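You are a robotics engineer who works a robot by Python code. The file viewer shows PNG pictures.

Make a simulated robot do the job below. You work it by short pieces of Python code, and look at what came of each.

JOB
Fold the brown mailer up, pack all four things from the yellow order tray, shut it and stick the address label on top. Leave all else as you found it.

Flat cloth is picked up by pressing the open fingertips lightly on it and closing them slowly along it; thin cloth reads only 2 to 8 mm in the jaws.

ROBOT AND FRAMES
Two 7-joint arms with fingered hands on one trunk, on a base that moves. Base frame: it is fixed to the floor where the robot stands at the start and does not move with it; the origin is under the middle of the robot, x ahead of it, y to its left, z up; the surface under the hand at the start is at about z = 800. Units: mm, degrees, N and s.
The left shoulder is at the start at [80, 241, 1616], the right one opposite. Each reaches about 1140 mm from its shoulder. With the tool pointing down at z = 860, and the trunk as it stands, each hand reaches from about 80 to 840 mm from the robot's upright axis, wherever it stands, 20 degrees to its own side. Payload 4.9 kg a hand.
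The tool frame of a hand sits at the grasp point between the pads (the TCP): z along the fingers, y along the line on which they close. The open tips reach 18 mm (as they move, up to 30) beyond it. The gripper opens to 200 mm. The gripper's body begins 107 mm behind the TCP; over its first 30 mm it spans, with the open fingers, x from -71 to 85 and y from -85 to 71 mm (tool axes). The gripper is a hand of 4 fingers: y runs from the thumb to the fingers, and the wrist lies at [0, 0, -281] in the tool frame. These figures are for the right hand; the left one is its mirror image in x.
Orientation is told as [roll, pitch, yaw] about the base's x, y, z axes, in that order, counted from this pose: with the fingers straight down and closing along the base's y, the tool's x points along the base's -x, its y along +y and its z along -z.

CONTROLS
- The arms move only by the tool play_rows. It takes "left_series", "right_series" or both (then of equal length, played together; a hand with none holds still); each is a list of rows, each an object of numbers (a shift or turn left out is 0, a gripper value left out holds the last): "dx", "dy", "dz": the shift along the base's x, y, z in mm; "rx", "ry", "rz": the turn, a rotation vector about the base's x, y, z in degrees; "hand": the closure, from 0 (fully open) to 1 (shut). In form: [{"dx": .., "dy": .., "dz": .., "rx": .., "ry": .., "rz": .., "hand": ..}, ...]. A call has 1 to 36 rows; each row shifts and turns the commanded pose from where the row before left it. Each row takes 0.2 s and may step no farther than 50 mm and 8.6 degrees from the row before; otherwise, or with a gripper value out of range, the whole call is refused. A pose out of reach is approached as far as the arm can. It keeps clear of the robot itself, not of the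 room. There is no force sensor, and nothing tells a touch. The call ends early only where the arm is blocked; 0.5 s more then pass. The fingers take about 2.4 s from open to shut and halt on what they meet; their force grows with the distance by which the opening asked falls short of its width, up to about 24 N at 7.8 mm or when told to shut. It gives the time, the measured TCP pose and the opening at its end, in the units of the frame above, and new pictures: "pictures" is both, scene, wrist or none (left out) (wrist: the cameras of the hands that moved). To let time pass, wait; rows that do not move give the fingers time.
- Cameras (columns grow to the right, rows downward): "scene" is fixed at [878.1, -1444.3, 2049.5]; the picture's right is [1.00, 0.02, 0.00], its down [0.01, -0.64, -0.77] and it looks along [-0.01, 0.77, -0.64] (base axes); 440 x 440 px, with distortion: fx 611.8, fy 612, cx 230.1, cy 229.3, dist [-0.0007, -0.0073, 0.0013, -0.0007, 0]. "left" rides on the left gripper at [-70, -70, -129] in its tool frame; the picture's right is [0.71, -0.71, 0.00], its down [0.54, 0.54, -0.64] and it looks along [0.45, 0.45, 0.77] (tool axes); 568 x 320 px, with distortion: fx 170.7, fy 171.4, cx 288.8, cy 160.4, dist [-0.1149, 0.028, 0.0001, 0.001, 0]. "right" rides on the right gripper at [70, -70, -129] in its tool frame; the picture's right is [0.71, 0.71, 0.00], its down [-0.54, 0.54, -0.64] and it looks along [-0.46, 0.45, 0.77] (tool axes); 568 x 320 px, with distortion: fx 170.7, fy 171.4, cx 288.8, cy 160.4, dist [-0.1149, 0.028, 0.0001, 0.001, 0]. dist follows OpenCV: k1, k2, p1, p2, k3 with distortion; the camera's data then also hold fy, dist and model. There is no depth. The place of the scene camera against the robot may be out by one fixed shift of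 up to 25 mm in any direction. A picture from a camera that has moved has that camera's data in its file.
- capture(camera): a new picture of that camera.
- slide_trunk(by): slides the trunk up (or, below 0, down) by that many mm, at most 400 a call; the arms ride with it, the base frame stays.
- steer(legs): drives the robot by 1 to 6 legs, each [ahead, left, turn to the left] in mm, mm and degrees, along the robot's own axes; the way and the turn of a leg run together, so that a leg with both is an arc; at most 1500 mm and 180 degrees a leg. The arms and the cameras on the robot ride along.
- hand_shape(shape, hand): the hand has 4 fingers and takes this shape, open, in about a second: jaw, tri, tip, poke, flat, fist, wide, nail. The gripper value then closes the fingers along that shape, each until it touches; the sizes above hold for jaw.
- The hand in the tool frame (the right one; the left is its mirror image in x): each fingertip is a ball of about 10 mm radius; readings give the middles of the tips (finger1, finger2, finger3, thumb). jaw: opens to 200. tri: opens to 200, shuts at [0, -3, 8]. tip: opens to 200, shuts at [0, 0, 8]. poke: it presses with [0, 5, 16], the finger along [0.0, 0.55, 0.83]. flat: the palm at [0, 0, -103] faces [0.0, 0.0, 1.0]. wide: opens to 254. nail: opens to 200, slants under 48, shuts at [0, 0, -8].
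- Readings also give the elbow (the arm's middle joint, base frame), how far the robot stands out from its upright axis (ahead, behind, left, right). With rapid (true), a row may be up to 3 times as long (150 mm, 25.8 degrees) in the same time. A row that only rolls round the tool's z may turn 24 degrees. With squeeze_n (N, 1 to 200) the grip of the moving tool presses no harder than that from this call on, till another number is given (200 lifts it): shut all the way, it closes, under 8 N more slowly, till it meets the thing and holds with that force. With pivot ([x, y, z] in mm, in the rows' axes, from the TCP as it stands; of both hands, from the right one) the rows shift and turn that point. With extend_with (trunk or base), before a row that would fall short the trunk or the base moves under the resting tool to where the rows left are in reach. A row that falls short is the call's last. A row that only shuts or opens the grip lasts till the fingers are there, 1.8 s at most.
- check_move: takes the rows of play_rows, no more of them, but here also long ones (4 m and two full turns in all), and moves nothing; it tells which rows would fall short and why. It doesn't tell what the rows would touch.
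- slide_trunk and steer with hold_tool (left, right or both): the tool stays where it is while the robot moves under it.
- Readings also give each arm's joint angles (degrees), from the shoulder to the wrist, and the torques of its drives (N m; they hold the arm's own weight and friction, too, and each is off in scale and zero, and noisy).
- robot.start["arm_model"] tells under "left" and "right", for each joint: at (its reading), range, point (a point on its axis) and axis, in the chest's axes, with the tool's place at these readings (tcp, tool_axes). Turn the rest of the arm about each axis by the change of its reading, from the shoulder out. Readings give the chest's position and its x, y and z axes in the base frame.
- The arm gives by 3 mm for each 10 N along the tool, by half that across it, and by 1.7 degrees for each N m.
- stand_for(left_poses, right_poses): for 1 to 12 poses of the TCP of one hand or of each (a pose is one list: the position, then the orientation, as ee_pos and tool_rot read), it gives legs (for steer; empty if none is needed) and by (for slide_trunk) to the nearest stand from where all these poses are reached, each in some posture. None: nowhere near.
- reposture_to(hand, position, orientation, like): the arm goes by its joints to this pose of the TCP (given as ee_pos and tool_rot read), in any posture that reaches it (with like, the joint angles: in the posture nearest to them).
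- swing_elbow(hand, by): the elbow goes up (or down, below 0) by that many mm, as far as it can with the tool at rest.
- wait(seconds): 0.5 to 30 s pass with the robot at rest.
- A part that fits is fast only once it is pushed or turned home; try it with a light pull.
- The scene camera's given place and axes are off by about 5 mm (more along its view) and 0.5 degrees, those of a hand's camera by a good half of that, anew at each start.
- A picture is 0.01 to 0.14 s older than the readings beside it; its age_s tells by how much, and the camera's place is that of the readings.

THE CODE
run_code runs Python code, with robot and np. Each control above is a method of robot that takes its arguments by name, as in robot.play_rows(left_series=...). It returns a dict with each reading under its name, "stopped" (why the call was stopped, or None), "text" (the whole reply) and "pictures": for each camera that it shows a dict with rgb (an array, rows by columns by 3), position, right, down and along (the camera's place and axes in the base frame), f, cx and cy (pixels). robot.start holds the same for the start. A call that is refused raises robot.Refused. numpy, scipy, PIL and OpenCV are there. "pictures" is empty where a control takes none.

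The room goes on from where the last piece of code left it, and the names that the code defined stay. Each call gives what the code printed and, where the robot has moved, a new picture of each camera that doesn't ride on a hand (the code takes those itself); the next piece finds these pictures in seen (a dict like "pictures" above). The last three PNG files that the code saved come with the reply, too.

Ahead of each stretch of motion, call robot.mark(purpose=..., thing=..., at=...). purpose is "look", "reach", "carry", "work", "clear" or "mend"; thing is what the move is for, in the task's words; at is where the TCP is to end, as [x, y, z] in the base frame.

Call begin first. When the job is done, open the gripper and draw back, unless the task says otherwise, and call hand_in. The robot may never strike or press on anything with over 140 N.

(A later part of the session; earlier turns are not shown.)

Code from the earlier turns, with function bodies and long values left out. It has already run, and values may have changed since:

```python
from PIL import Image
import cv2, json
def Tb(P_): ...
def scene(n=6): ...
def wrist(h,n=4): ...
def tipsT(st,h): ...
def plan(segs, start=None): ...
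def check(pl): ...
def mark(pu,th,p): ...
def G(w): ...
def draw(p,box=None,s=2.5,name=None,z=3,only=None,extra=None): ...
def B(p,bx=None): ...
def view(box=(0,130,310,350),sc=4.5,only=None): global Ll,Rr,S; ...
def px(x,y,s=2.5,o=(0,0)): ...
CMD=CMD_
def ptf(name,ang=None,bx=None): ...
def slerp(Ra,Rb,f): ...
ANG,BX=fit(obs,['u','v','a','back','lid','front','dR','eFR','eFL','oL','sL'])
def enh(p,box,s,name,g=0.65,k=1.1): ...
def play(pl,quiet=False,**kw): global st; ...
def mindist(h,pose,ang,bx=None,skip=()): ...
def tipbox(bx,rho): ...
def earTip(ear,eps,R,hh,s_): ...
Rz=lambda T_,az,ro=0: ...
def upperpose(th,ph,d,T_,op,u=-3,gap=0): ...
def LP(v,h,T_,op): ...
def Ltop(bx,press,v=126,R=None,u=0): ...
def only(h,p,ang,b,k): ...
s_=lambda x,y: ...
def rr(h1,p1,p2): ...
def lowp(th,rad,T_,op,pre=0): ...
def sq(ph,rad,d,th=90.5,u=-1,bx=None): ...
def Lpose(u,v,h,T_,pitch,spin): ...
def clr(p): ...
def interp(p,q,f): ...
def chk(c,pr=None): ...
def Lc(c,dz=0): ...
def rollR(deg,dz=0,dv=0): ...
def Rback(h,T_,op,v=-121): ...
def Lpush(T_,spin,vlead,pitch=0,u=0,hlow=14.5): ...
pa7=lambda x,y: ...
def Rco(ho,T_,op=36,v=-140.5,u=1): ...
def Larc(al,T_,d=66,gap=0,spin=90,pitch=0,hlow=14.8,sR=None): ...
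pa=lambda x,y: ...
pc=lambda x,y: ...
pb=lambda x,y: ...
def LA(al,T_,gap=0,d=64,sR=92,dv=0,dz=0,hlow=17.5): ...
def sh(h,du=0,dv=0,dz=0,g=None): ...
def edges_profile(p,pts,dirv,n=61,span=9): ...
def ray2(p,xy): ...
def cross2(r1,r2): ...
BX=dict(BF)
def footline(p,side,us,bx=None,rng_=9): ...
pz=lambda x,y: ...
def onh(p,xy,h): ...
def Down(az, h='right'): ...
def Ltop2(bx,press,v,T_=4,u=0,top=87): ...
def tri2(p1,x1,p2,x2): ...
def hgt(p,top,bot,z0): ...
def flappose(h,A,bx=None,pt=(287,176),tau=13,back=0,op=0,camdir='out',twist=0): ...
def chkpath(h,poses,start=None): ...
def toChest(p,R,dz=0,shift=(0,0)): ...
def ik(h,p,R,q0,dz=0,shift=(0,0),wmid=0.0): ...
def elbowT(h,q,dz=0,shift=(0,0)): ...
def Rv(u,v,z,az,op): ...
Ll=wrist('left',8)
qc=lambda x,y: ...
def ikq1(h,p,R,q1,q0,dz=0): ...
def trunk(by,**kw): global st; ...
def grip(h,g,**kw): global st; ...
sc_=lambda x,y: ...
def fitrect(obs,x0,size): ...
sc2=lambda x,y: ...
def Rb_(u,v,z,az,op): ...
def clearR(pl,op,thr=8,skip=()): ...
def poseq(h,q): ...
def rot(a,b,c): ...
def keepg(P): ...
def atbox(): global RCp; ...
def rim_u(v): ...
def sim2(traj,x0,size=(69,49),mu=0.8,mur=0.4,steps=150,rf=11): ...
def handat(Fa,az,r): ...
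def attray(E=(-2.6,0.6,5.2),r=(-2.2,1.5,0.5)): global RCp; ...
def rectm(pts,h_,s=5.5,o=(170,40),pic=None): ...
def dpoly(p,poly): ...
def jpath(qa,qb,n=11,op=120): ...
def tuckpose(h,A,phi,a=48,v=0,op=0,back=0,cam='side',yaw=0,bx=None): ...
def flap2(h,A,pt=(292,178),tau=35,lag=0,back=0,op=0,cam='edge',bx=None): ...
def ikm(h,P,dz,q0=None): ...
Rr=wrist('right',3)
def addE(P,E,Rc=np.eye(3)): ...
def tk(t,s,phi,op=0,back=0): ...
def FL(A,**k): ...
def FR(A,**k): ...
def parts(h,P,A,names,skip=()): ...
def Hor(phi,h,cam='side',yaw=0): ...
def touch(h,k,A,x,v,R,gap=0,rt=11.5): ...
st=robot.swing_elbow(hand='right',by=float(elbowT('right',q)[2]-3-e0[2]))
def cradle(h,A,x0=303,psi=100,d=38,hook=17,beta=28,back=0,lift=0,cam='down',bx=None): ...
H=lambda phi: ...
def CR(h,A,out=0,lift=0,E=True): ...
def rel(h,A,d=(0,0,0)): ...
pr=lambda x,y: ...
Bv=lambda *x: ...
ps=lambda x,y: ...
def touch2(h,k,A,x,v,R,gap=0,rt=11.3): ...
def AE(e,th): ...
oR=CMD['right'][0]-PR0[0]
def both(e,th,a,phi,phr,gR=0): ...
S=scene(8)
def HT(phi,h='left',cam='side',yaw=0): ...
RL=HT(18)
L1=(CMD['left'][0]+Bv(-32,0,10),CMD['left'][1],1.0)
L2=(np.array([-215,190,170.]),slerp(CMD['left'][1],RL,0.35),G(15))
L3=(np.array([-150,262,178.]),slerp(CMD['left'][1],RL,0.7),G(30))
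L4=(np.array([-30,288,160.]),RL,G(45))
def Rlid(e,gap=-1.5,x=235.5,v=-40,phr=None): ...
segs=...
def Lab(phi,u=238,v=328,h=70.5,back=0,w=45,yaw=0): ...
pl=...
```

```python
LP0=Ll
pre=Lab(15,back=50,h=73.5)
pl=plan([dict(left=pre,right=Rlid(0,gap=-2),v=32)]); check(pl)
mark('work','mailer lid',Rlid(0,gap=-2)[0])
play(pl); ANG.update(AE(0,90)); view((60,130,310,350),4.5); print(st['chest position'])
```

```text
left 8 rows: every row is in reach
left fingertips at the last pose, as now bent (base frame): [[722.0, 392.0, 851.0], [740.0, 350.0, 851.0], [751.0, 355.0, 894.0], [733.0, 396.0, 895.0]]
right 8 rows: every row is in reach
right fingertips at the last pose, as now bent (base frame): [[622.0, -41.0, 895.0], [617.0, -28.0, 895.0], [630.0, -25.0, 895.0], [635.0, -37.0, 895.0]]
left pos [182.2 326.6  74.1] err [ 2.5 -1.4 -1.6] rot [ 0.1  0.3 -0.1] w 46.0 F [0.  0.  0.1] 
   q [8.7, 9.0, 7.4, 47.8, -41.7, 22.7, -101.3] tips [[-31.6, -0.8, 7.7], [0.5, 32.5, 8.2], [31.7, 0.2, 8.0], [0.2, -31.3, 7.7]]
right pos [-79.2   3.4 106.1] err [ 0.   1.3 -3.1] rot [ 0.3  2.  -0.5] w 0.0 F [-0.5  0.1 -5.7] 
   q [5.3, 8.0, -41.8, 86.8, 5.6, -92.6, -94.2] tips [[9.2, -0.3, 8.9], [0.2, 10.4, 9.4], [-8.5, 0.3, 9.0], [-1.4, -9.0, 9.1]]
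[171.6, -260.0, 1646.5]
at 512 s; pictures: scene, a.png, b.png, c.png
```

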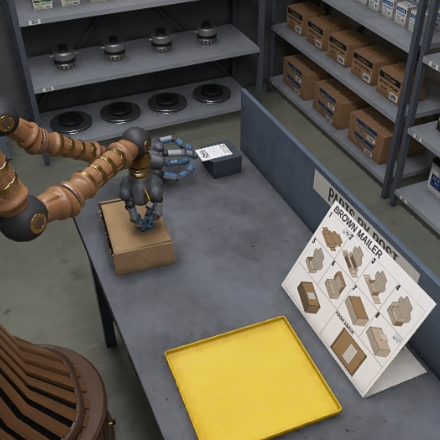

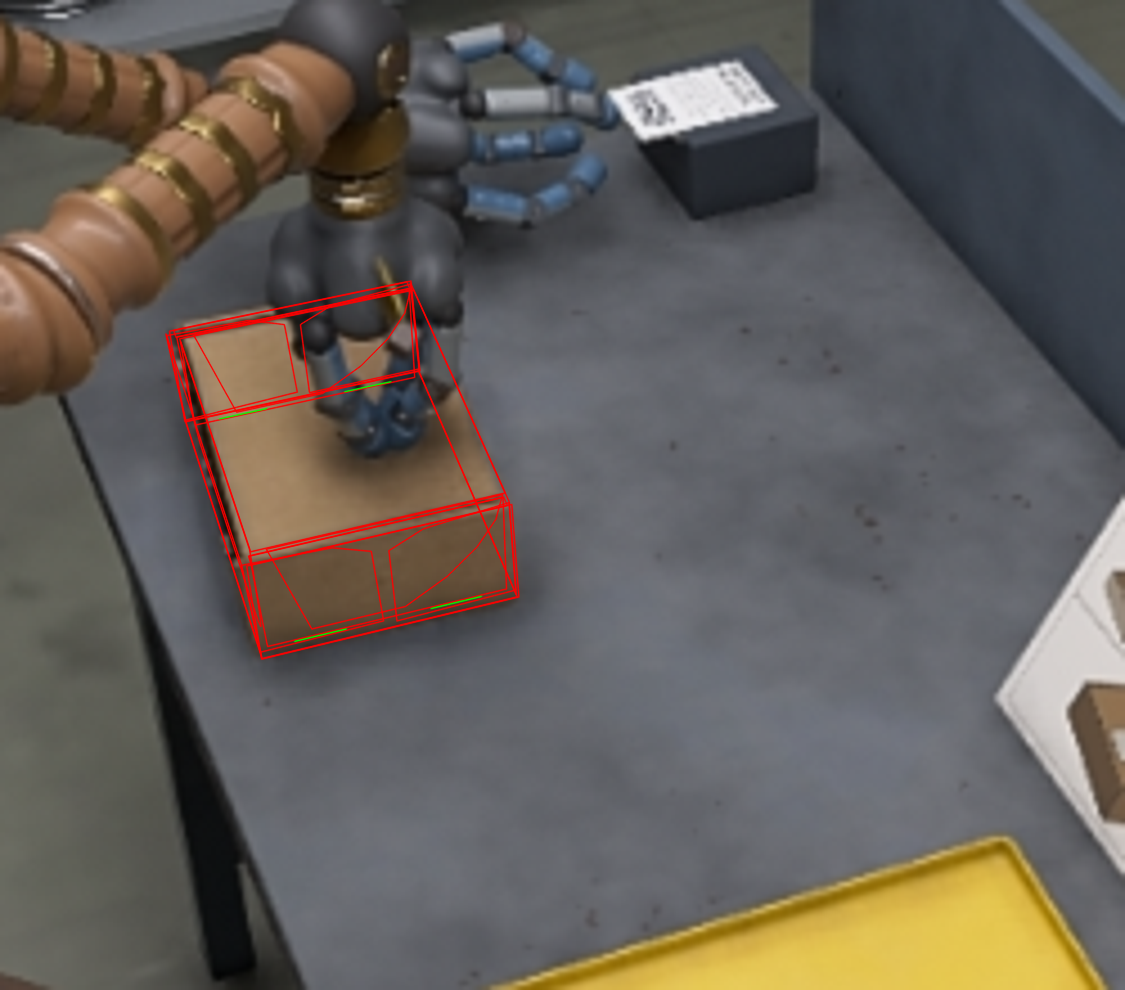

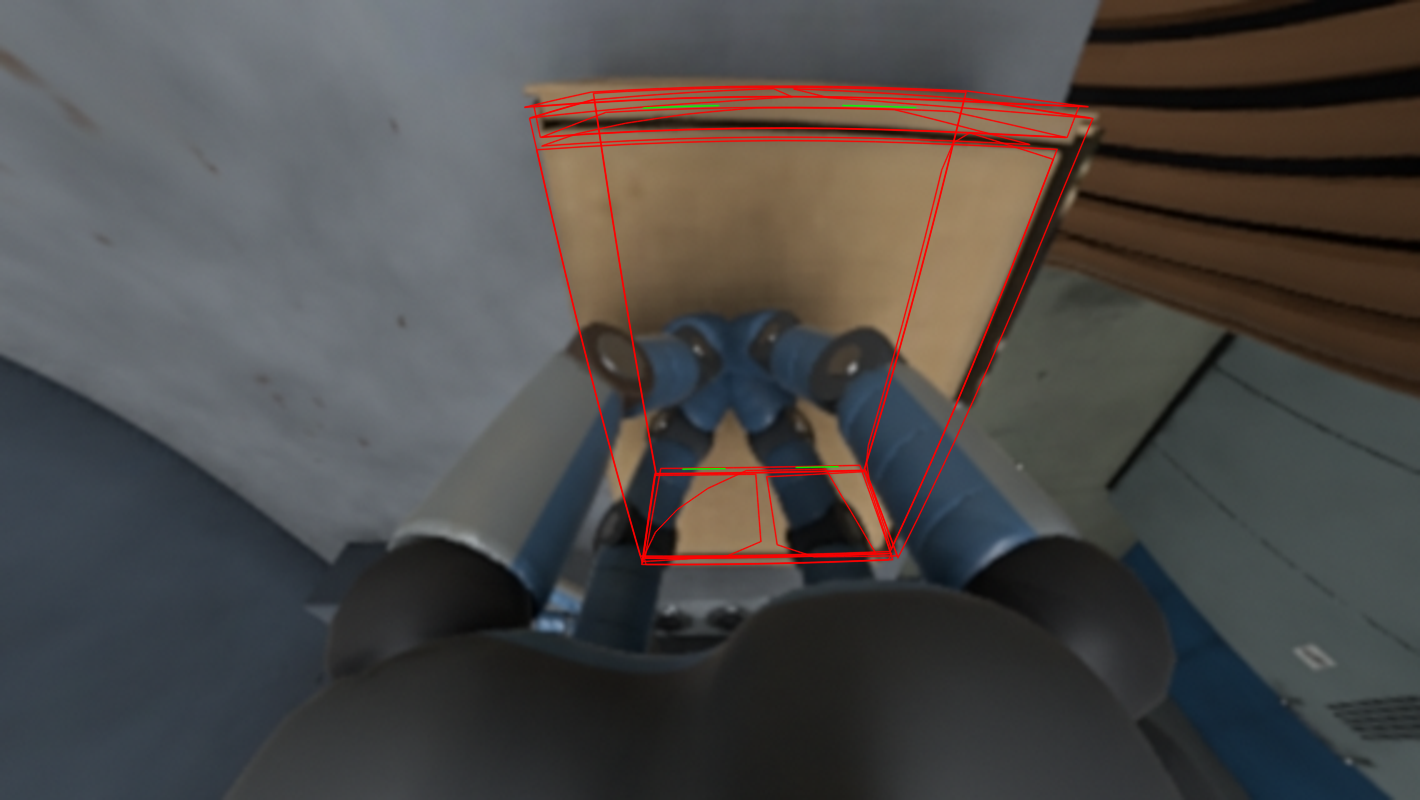

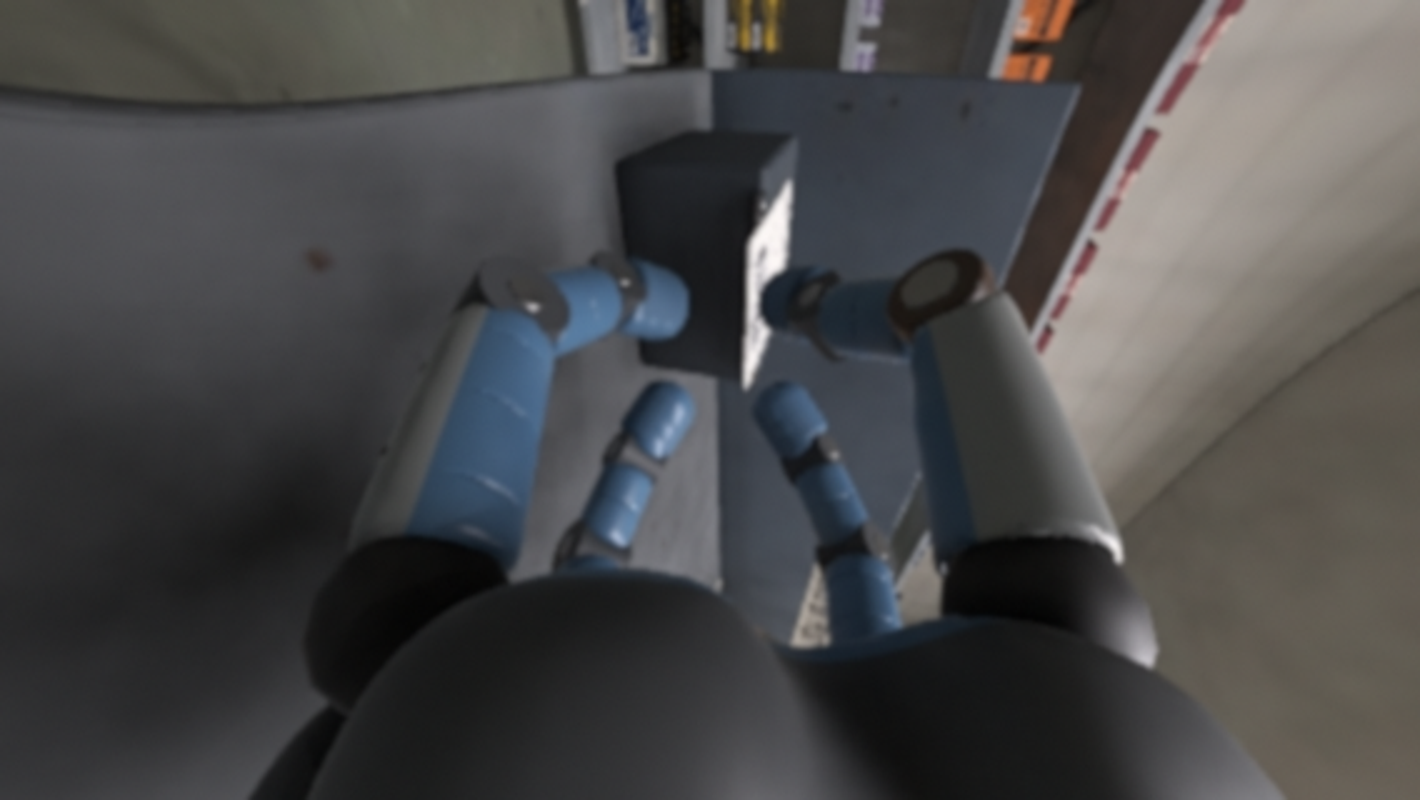

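```python
LP1=wrist('left',6); enh(LP1,(235,40,335,170),8,'a.png',0.75,1.0); enh(S,(90,185,190,285),10,'b.png',0.7); enh(Rr,(330,10,480,180),6,'c.png',0.7)
```

```text
at 512 s; pictures: a.png, b.png, c.png
```

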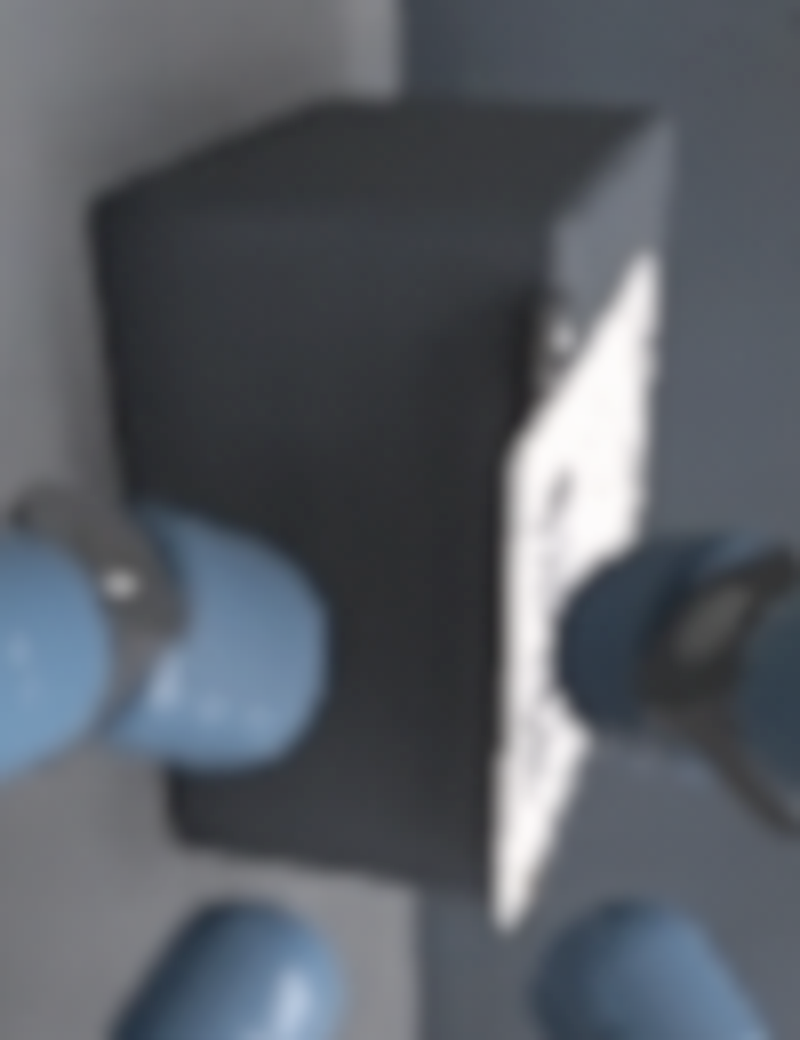

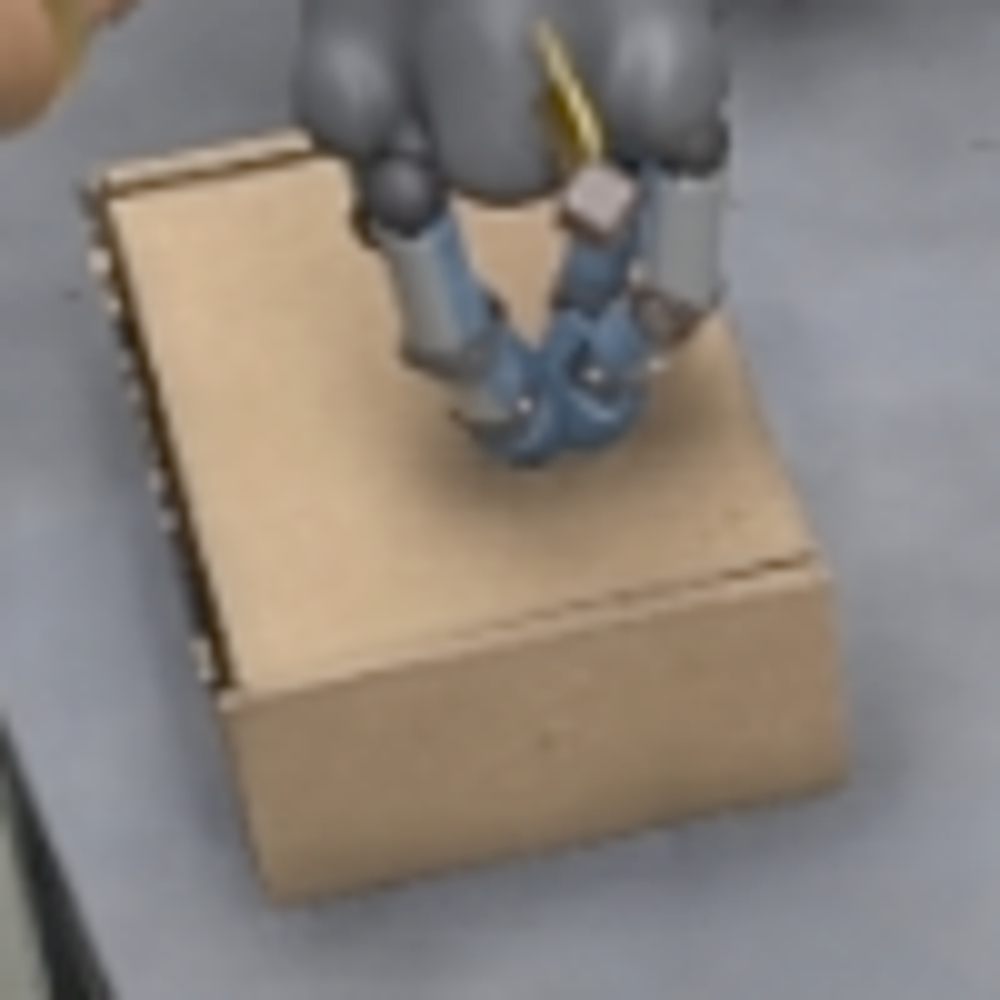

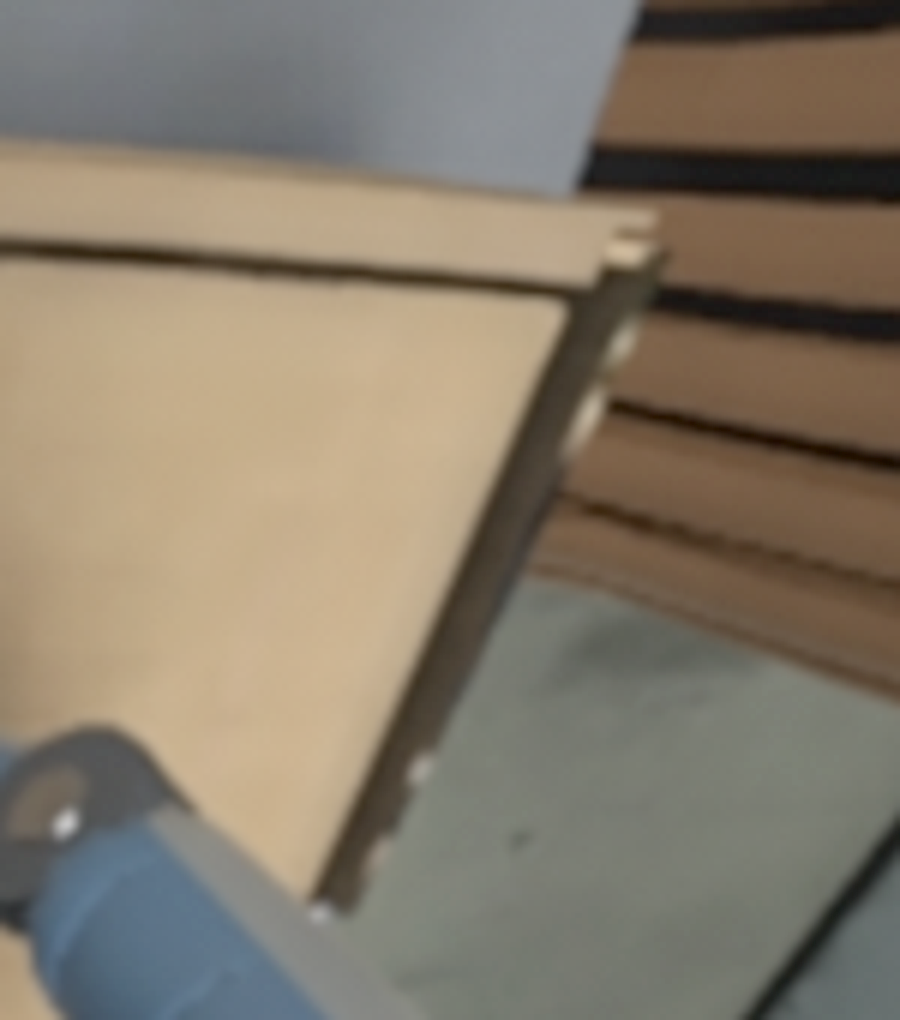

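```python
o0=(240,10); o1=(235,40); os_=(188,134)
for nm,a0,a1,s in [('NL',(556,322),(506,450),(136,320)),('NR',(560,822),(497,932),(300,550)),('FL',(762,293),(655,248),(718,185))]:
    print(nm,'L1xS',tri2(LP1,px(*a1,8,o1),S,px(*s,20,os_)),'L0xS',tri2(LP0,px(*a0,12,o0),S,px(*s,20,os_)),'L1xL0',tri2(LP1,px(*a1,8,o1),LP0,px(*a0,12,o0)))
print('disp bottom',onh(LP1,px(90,205,8,o1),0),onh(LP1,px(178,840,8,o1),0),onh(LP0,px(250,200,12,o0),0),onh(LP0,px(300,850,12,o0),0))
print('top FL',tri2(LP1,px(552,228,8,o1),S,px(245,250,20,os_)))
print(Tb(LP1['position']),tipsT('left'))
```

```text
NL L1xS (array([221.9, 365.4,  71.2]), array([0.4, 0.6, 1.1])) L0xS (array([222.3, 366.6,  69.7]), array([0.6, 0.9, 1.6])) L1xL0 (array([216.9, 367.2,  72.3]), array([-0.3, -0.3, -0.7]))
NR L1xS (array([223. , 288.6,  71.4]), array([-0.9, -0.7, -1.5])) L0xS (array([221.7, 287.2,  69.6]), array([0.3, 0.3, 0.6])) L1xL0 (array([224.8, 287.2,  71.1]), array([-0.9, -0.5, -2.2]))
FL L1xS (array([336.6, 366.3,  74.4]), array([-0.5, -1.1, -2. ])) L0xS (array([337.1, 367.1,  75.2]), array([-0.8, -1.6, -3. ])) L1xL0 (array([336. , 366.4,  74.4]), array([0.3, 0.7, 0.9]))
disp bottom [256.9 385.4  -0. ] [256.4 271.5   0. ] [256.1 384.7   0. ] [256.3 268.9   0. ]
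top FL (array([251.4, 385.6,  70.4]), array([-0.4, -0.7, -1.4]))
Traceback (most recent call last):
  File "code362", line 6, in <module>
    print(Tb(LP1['position']),tipsT('left'))
                              ~~~~~^^^^^^^^
TypeError: tipsT() missing 1 required positional argument: 'h'
at 512 s; pictures: none, as the robot has not moved
```

```python
S=scene(10)
im=S['rgb'].astype(np.float32)
enh(S,(275,190,440,405),5,'a.png',1.0,1.0)
# rectify the sign by its four corners
src=np.float32([[337,201],[426,296],[362,398],[281,286]]); dst=np.float32([[0,0],[1000,0],[1000,1000],[0,1000]])
Hm=cv2.getPerspectiveTransform(src,dst); Image.fromarray(np.clip(cv2.warpPerspective(im,Hm,(1000,1000),flags=cv2.INTER_CUBIC),0,255).astype(np.uint8)).save('b.png')
import os; print([f for f in os.listdir('.') if f.endswith('.png')]); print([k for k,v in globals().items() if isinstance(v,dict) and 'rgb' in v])
```

```text
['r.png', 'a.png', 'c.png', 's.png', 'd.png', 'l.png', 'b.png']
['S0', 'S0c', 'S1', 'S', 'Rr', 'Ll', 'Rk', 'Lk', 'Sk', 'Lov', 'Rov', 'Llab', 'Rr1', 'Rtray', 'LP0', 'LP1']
at 512 s; pictures: a.png, b.png
```

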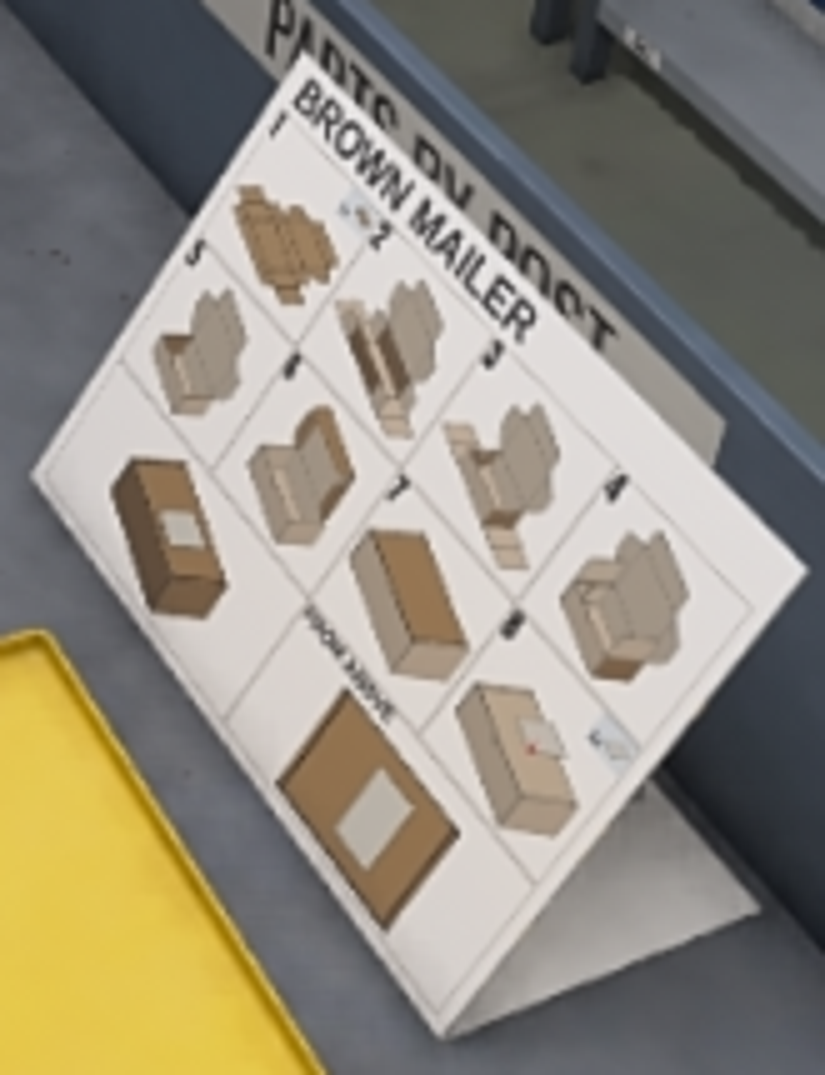

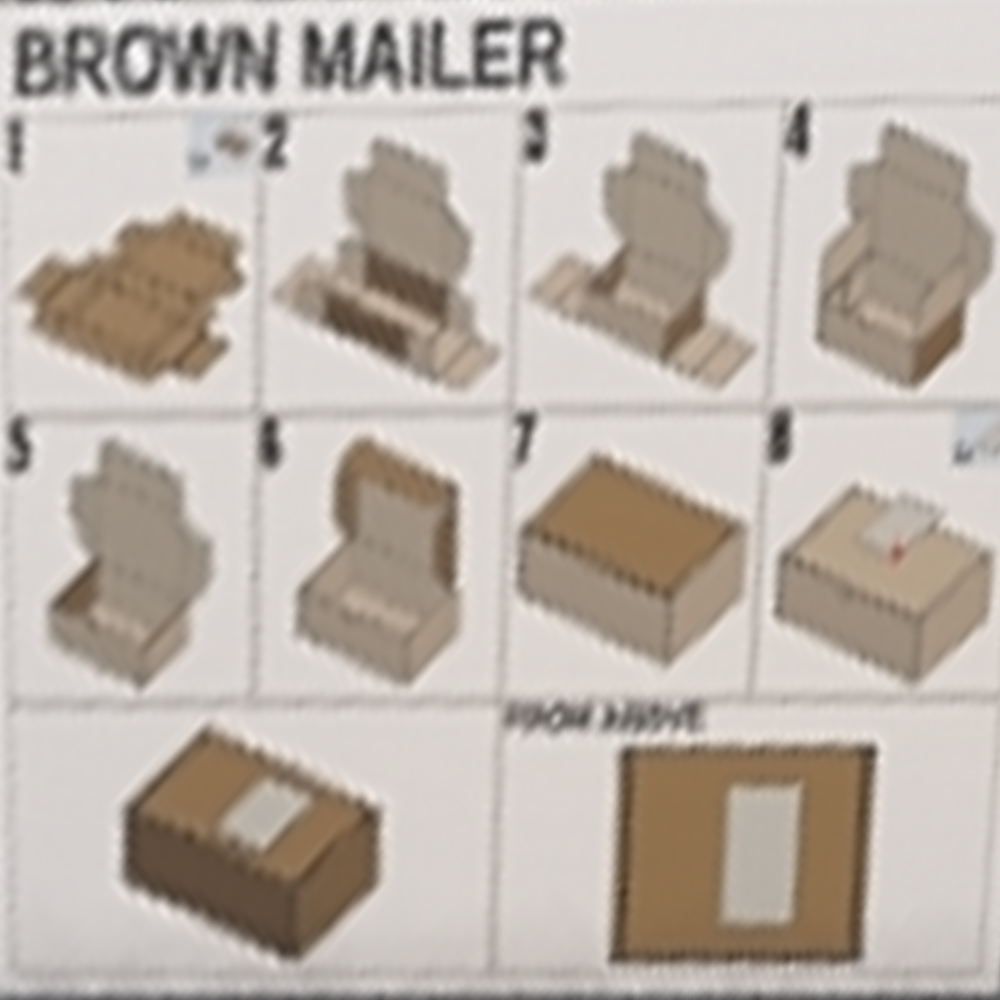

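```python
gl=Lab(15,u=233.5,v=328.4,h=72.6)
Rp=Rlid(0,gap=-5)
pl=plan([dict(left=gl,right=Rp,v=13)]); check(pl)
mark('reach','address label',gl[0])
play(pl); Sd=scene(6); Rd=wrist('right',4); LP2=wrist('left',4)
enh(Sd,(90,130,250,285),7,'a.png',0.7); enh(LP2,(215,40,355,200),7,'b.png',0.75,1.0); print(tipsT(st,'left'))
```

```text
left 4 rows: every row is in reach
left fingertips at the last pose, as now bent (base frame): [[763.0, 411.0, 850.0], [782.0, 369.0, 850.0], [793.0, 374.0, 894.0], [774.0, 416.0, 894.0]]
right 4 rows: every row is in reach
right fingertips at the last pose, as now bent (base frame): [[622.0, -41.0, 892.0], [617.0, -28.0, 892.0], [630.0, -25.0, 892.0], [634.0, -37.0, 892.0]]
left pos [226.8 328.6  73.4] err [ 1.5  0.2 -1.4] rot [ 0.1  0.2 -0.1] w 46.0 F [-0.8  0.2  0.4] 
   q [7.8, 17.6, 10.2, 35.0, -38.3, 26.1, -107.7] tips [[-31.6, -0.8, 7.7], [0.5, 32.5, 8.2], [31.7, 0.2, 8.0], [0.2, -31.3, 7.7]]
right pos [-79.2   3.4 105.9] err [ 0.   1.3 -0.3] rot [ 0.1  1.7 -0.5] w 0.0 F [ -0.4   0.4 -12. ] 
   q [5.3, 8.0, -41.8, 86.9, 5.4, -92.5, -94.1] tips [[9.2, -0.3, 8.9], [0.2, 10.4, 9.4], [-8.5, 0.3, 9.0], [-1.4, -9.0, 9.1]]
[[228.6 351.5  50.4]
 [228.8 305.3  49.4]
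 [240.4 306.   92.7]
 [240.2 350.5  92.9]]
at 513 s; pictures: scene, a.png, b.png
```

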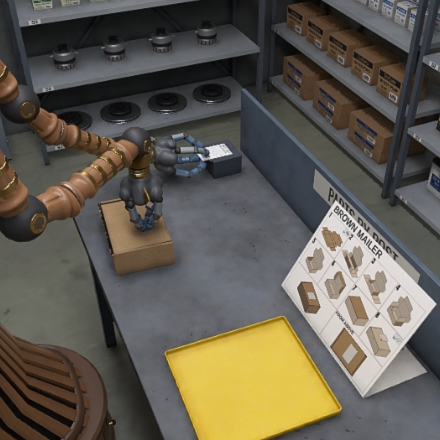

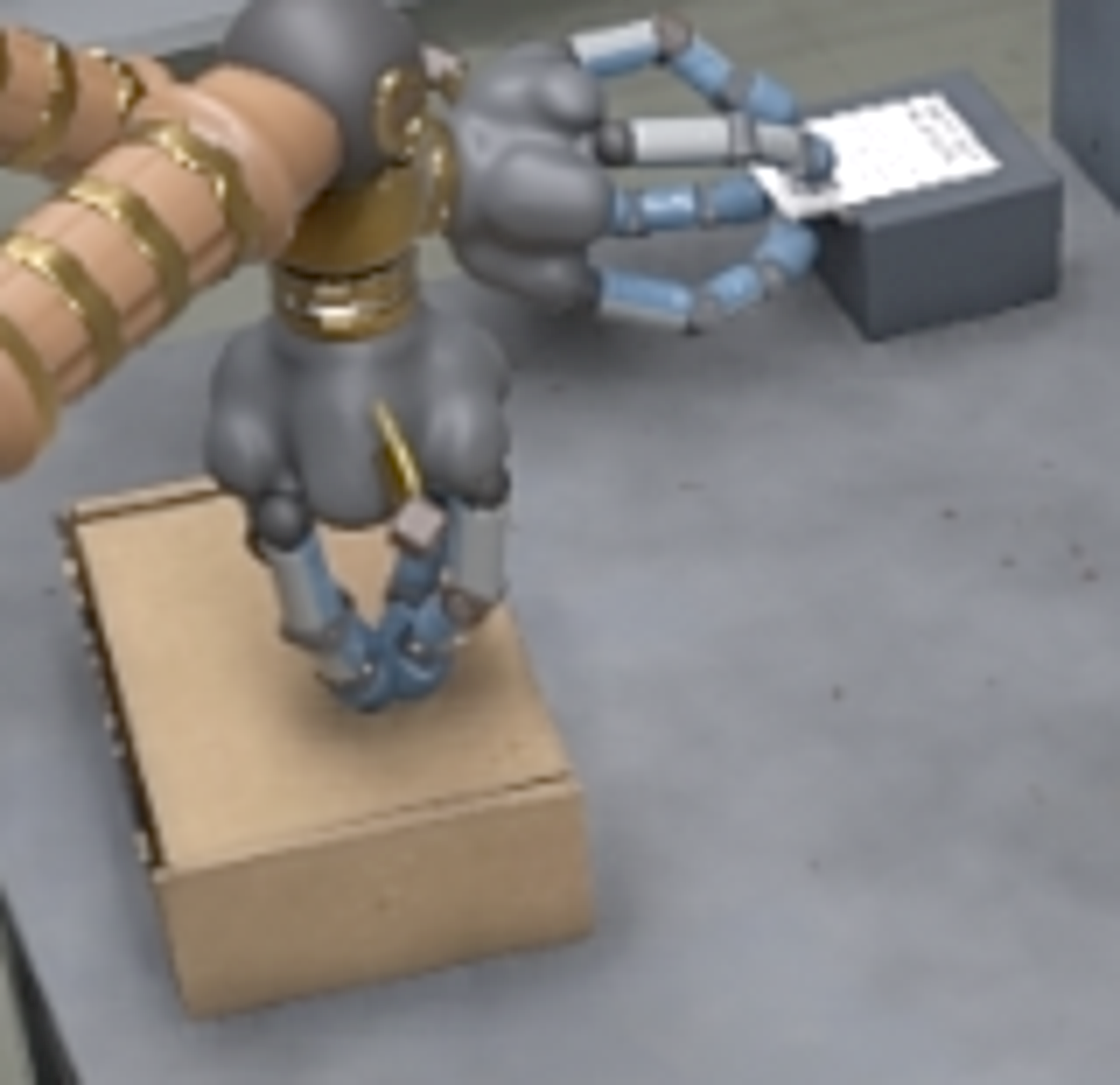

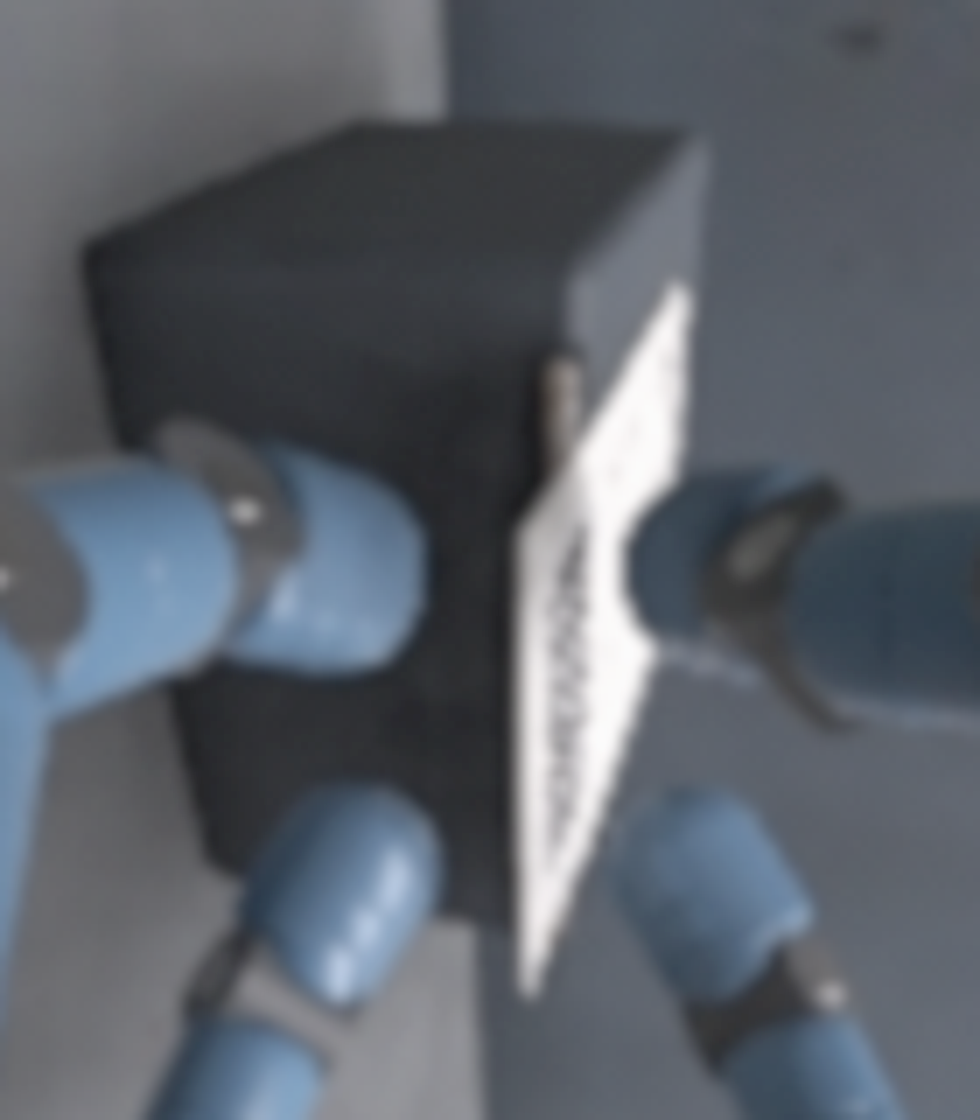

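```python
o2=(215,40)
for nm,a2,a1,s in [('NL',(520,525),(506,450),(136,320)),('NR',(528,998),(497,932),(300,550))]:
    print(nm,'L2xS',tri2(LP2,px(*a2,7,o2),S,px(*s,20,os_)),'L2xL1',tri2(LP2,px(*a2,7,o2),LP1,px(*a1,8,o1)))
print('bar',onh(LP2,px(562,358,7,o2),69),'dispFL bottom',onh(LP2,px(82,250,7,o2),0))
```

```text
NL L2xS (array([222.8, 366.2,  73.5]), array([-0.5, -0.5, -1. ])) L2xL1 (array([236.4, 359.6,  69.8]), array([-0.1,  0.7, -1.7]))
NR L2xS (array([223.9, 287.9,  73.9]), array([-2.3, -1.3, -3.1])) L2xL1 (array([224.9, 286.8,  73.6]), array([-0.2,  0.4, -2.5]))
bar [261.5 372.6  69. ] dispFL bottom [257.8 385.    0. ]
at 513 s; pictures: none, as the robot has not moved
```

```python
gl=Lab(15,u=236.5,v=327.5,h=72.6,w=0)
pl=plan([dict(left=(gl[0],gl[1],G(20)),right=Rlid(0,gap=4),n=2),dict(left=gl,right=Rlid(0,gap=14),n=3)])
mark('reach','address label',gl[0])
play(pl,squeeze_n=12); Sd=scene(6); Rd=wrist('right',4); LP3=wrist('left',4)
enh(Sd,(90,130,250,285),7,'a.png',0.7); enh(LP3,(215,40,355,200),7,'b.png',0.75,1.0); draw(Rd,name='c.png',z=1.5,only=['lid','sR','front']); print(tipsT(st,'left'))
```

```text
left pos [231.1 326.6  76. ] err [ 2.8 -0.9  1.2] rot [ 0.3  0.  -0. ] w 20.8 F [-2.1  0.9 -2.9] 
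   q [7.4, 18.4, 10.6, 34.1, -37.8, 26.4, -108.4] tips [[-11.0, 0.2, 2.6], [1.2, 10.9, 2.7], [12.8, -2.4, 4.0], [0.3, -12.7, 4.4]]
right pos [-79.9   4.1 119.4] err [-0.8  2.  -5.8] rot [ 0.3  1.8 -0.5] w 0.0 F [-0.3 -0.6  0.5] 
   q [5.4, 7.8, -41.6, 89.1, 5.5, -94.7, -94.2] tips [[9.6, 1.3, 9.7], [-0.3, 11.3, 9.4], [-8.4, 0.5, 10.0], [0.0, -9.6, 10.1]]
[[231.6 334.3  67.7]
 [231.9 318.1  68.6]
 [237.8 319.2  85.3]
 [237.8 335.4  83.8]]
at 515 s; pictures: scene, a.png, b.png, c.png
```

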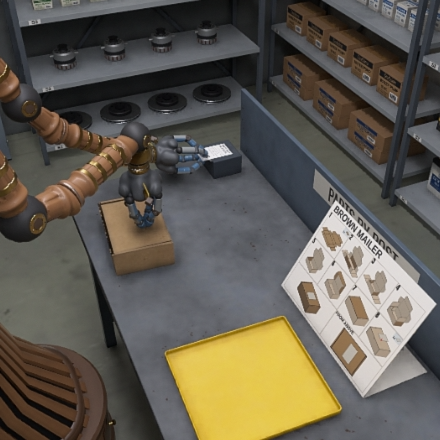

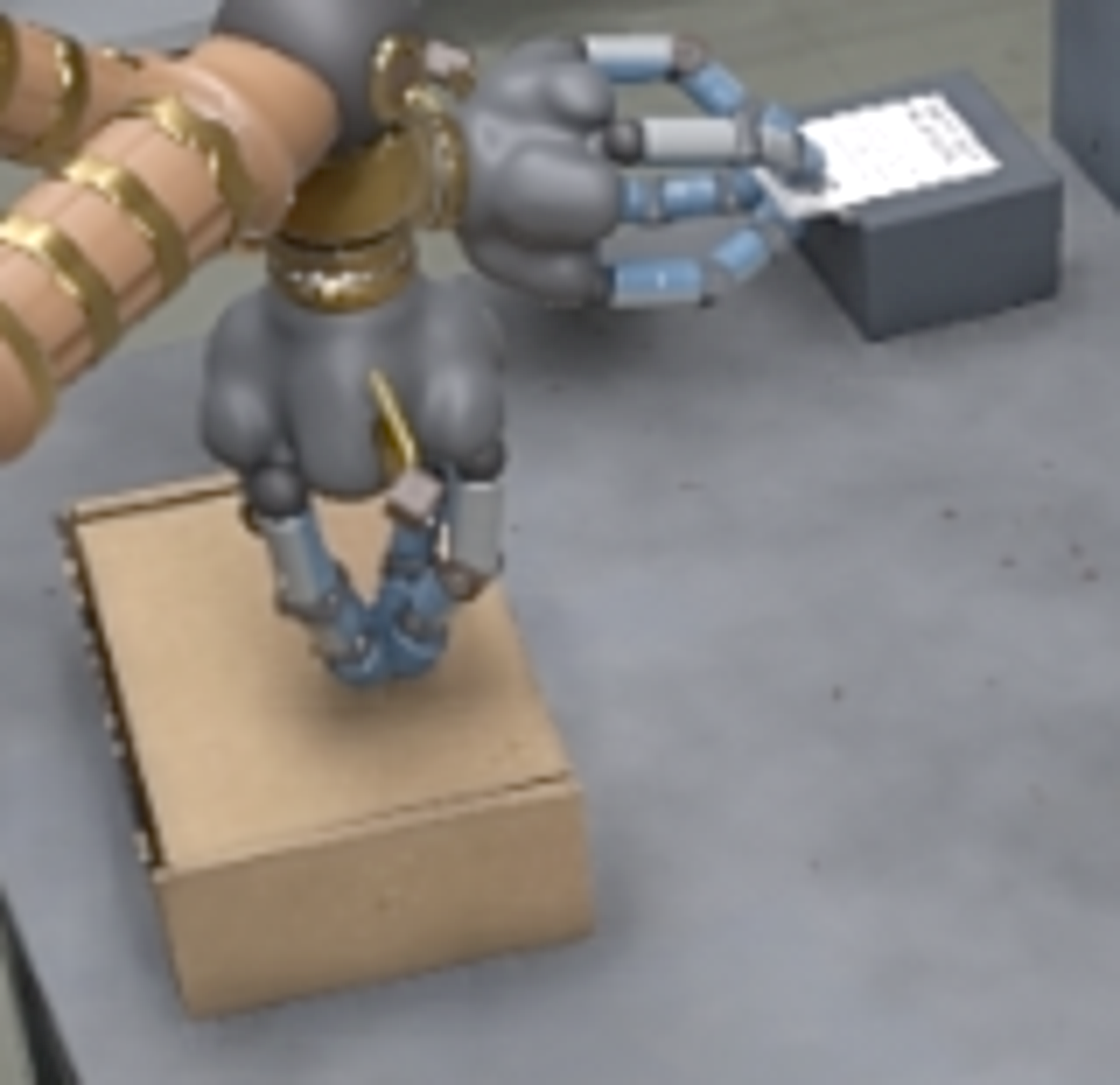

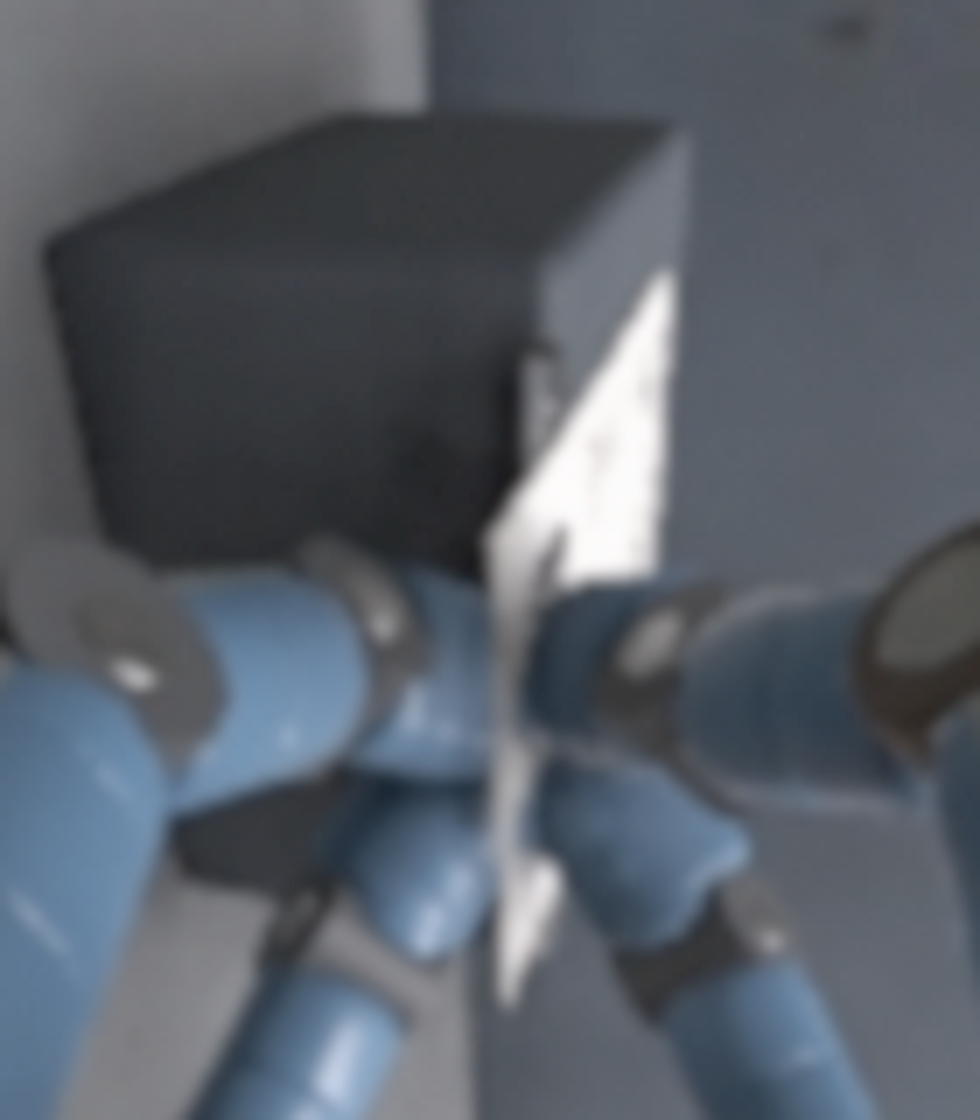

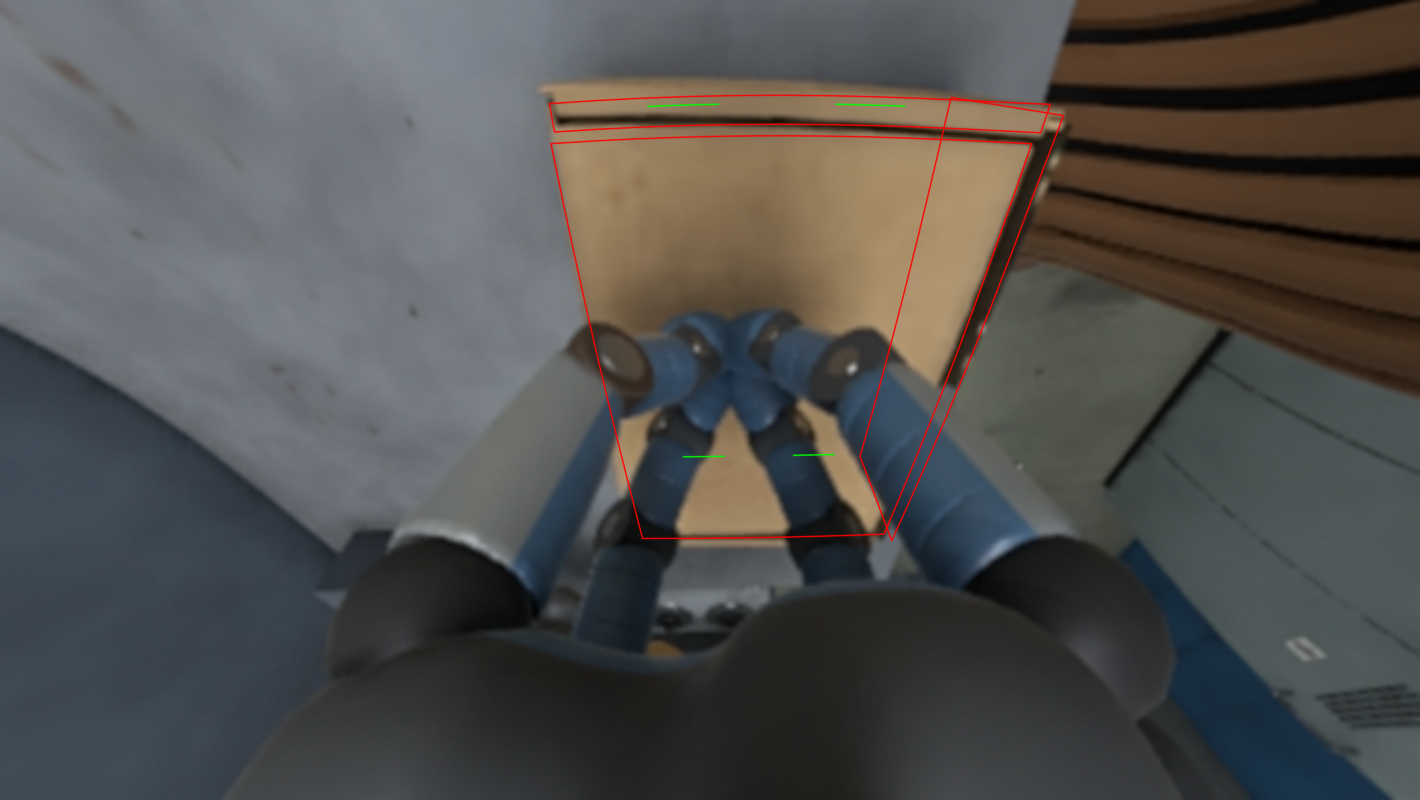

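```python
p0,R0,_=CMD['left']
Rhov=addE((B([52,-20,165]),Hor(90,'right'),1.0),oR,rot(0,-1.7,0))
pl=plan([dict(left=(p0+np.array([3,0,16.]),R0,1.0),right=(CMD['right'][0]*0.5+Rhov[0]*0.5,Rhov[1],1.0),n=4)])
mark('work','address label',p0+np.array([3,0,16.]))
play(pl); Sd=scene(6); LP4=wrist('left',4)
enh(Sd,(160,125,250,195),12,'a.png',0.8); enh(LP4,(215,40,355,200),7,'b.png',0.75,1.0); print(tipsT(st,'left'))
```

```text
left pos [233.  327.2  89.3] err [ 1.7 -0.3 -1.5] rot [ 0.2  0.3 -0.1] w 19.9 F [-0.6 -0.3  0.8] 
   q [8.1, 15.6, 7.8, 41.0, -40.3, 22.2, -103.3] tips [[-11.5, 0.3, 4.1], [1.2, 10.9, 2.7], [12.7, -1.9, 4.7], [-0.4, -13.4, 5.2]]
right pos [-66.8  14.7 142.7] err [-1.5  3.6 -5.5] rot [ 0.3  1.8 -0.5] w 0.0 F [-0.1 -0.  -0.8] 
   q [3.9, 10.7, -41.7, 89.5, 7.4, -97.3, -92.4] tips [[9.6, 1.3, 9.7], [-0.3, 11.3, 9.4], [-8.4, 0.5, 10.0], [0.0, -9.6, 10.1]]
[[234.8 335.2  80.2]
 [233.8 318.7  81.9]
 [240.3 319.5  98. ]
 [240.5 336.9  96.8]]
at 516 s; pictures: scene, a.png, b.png
```

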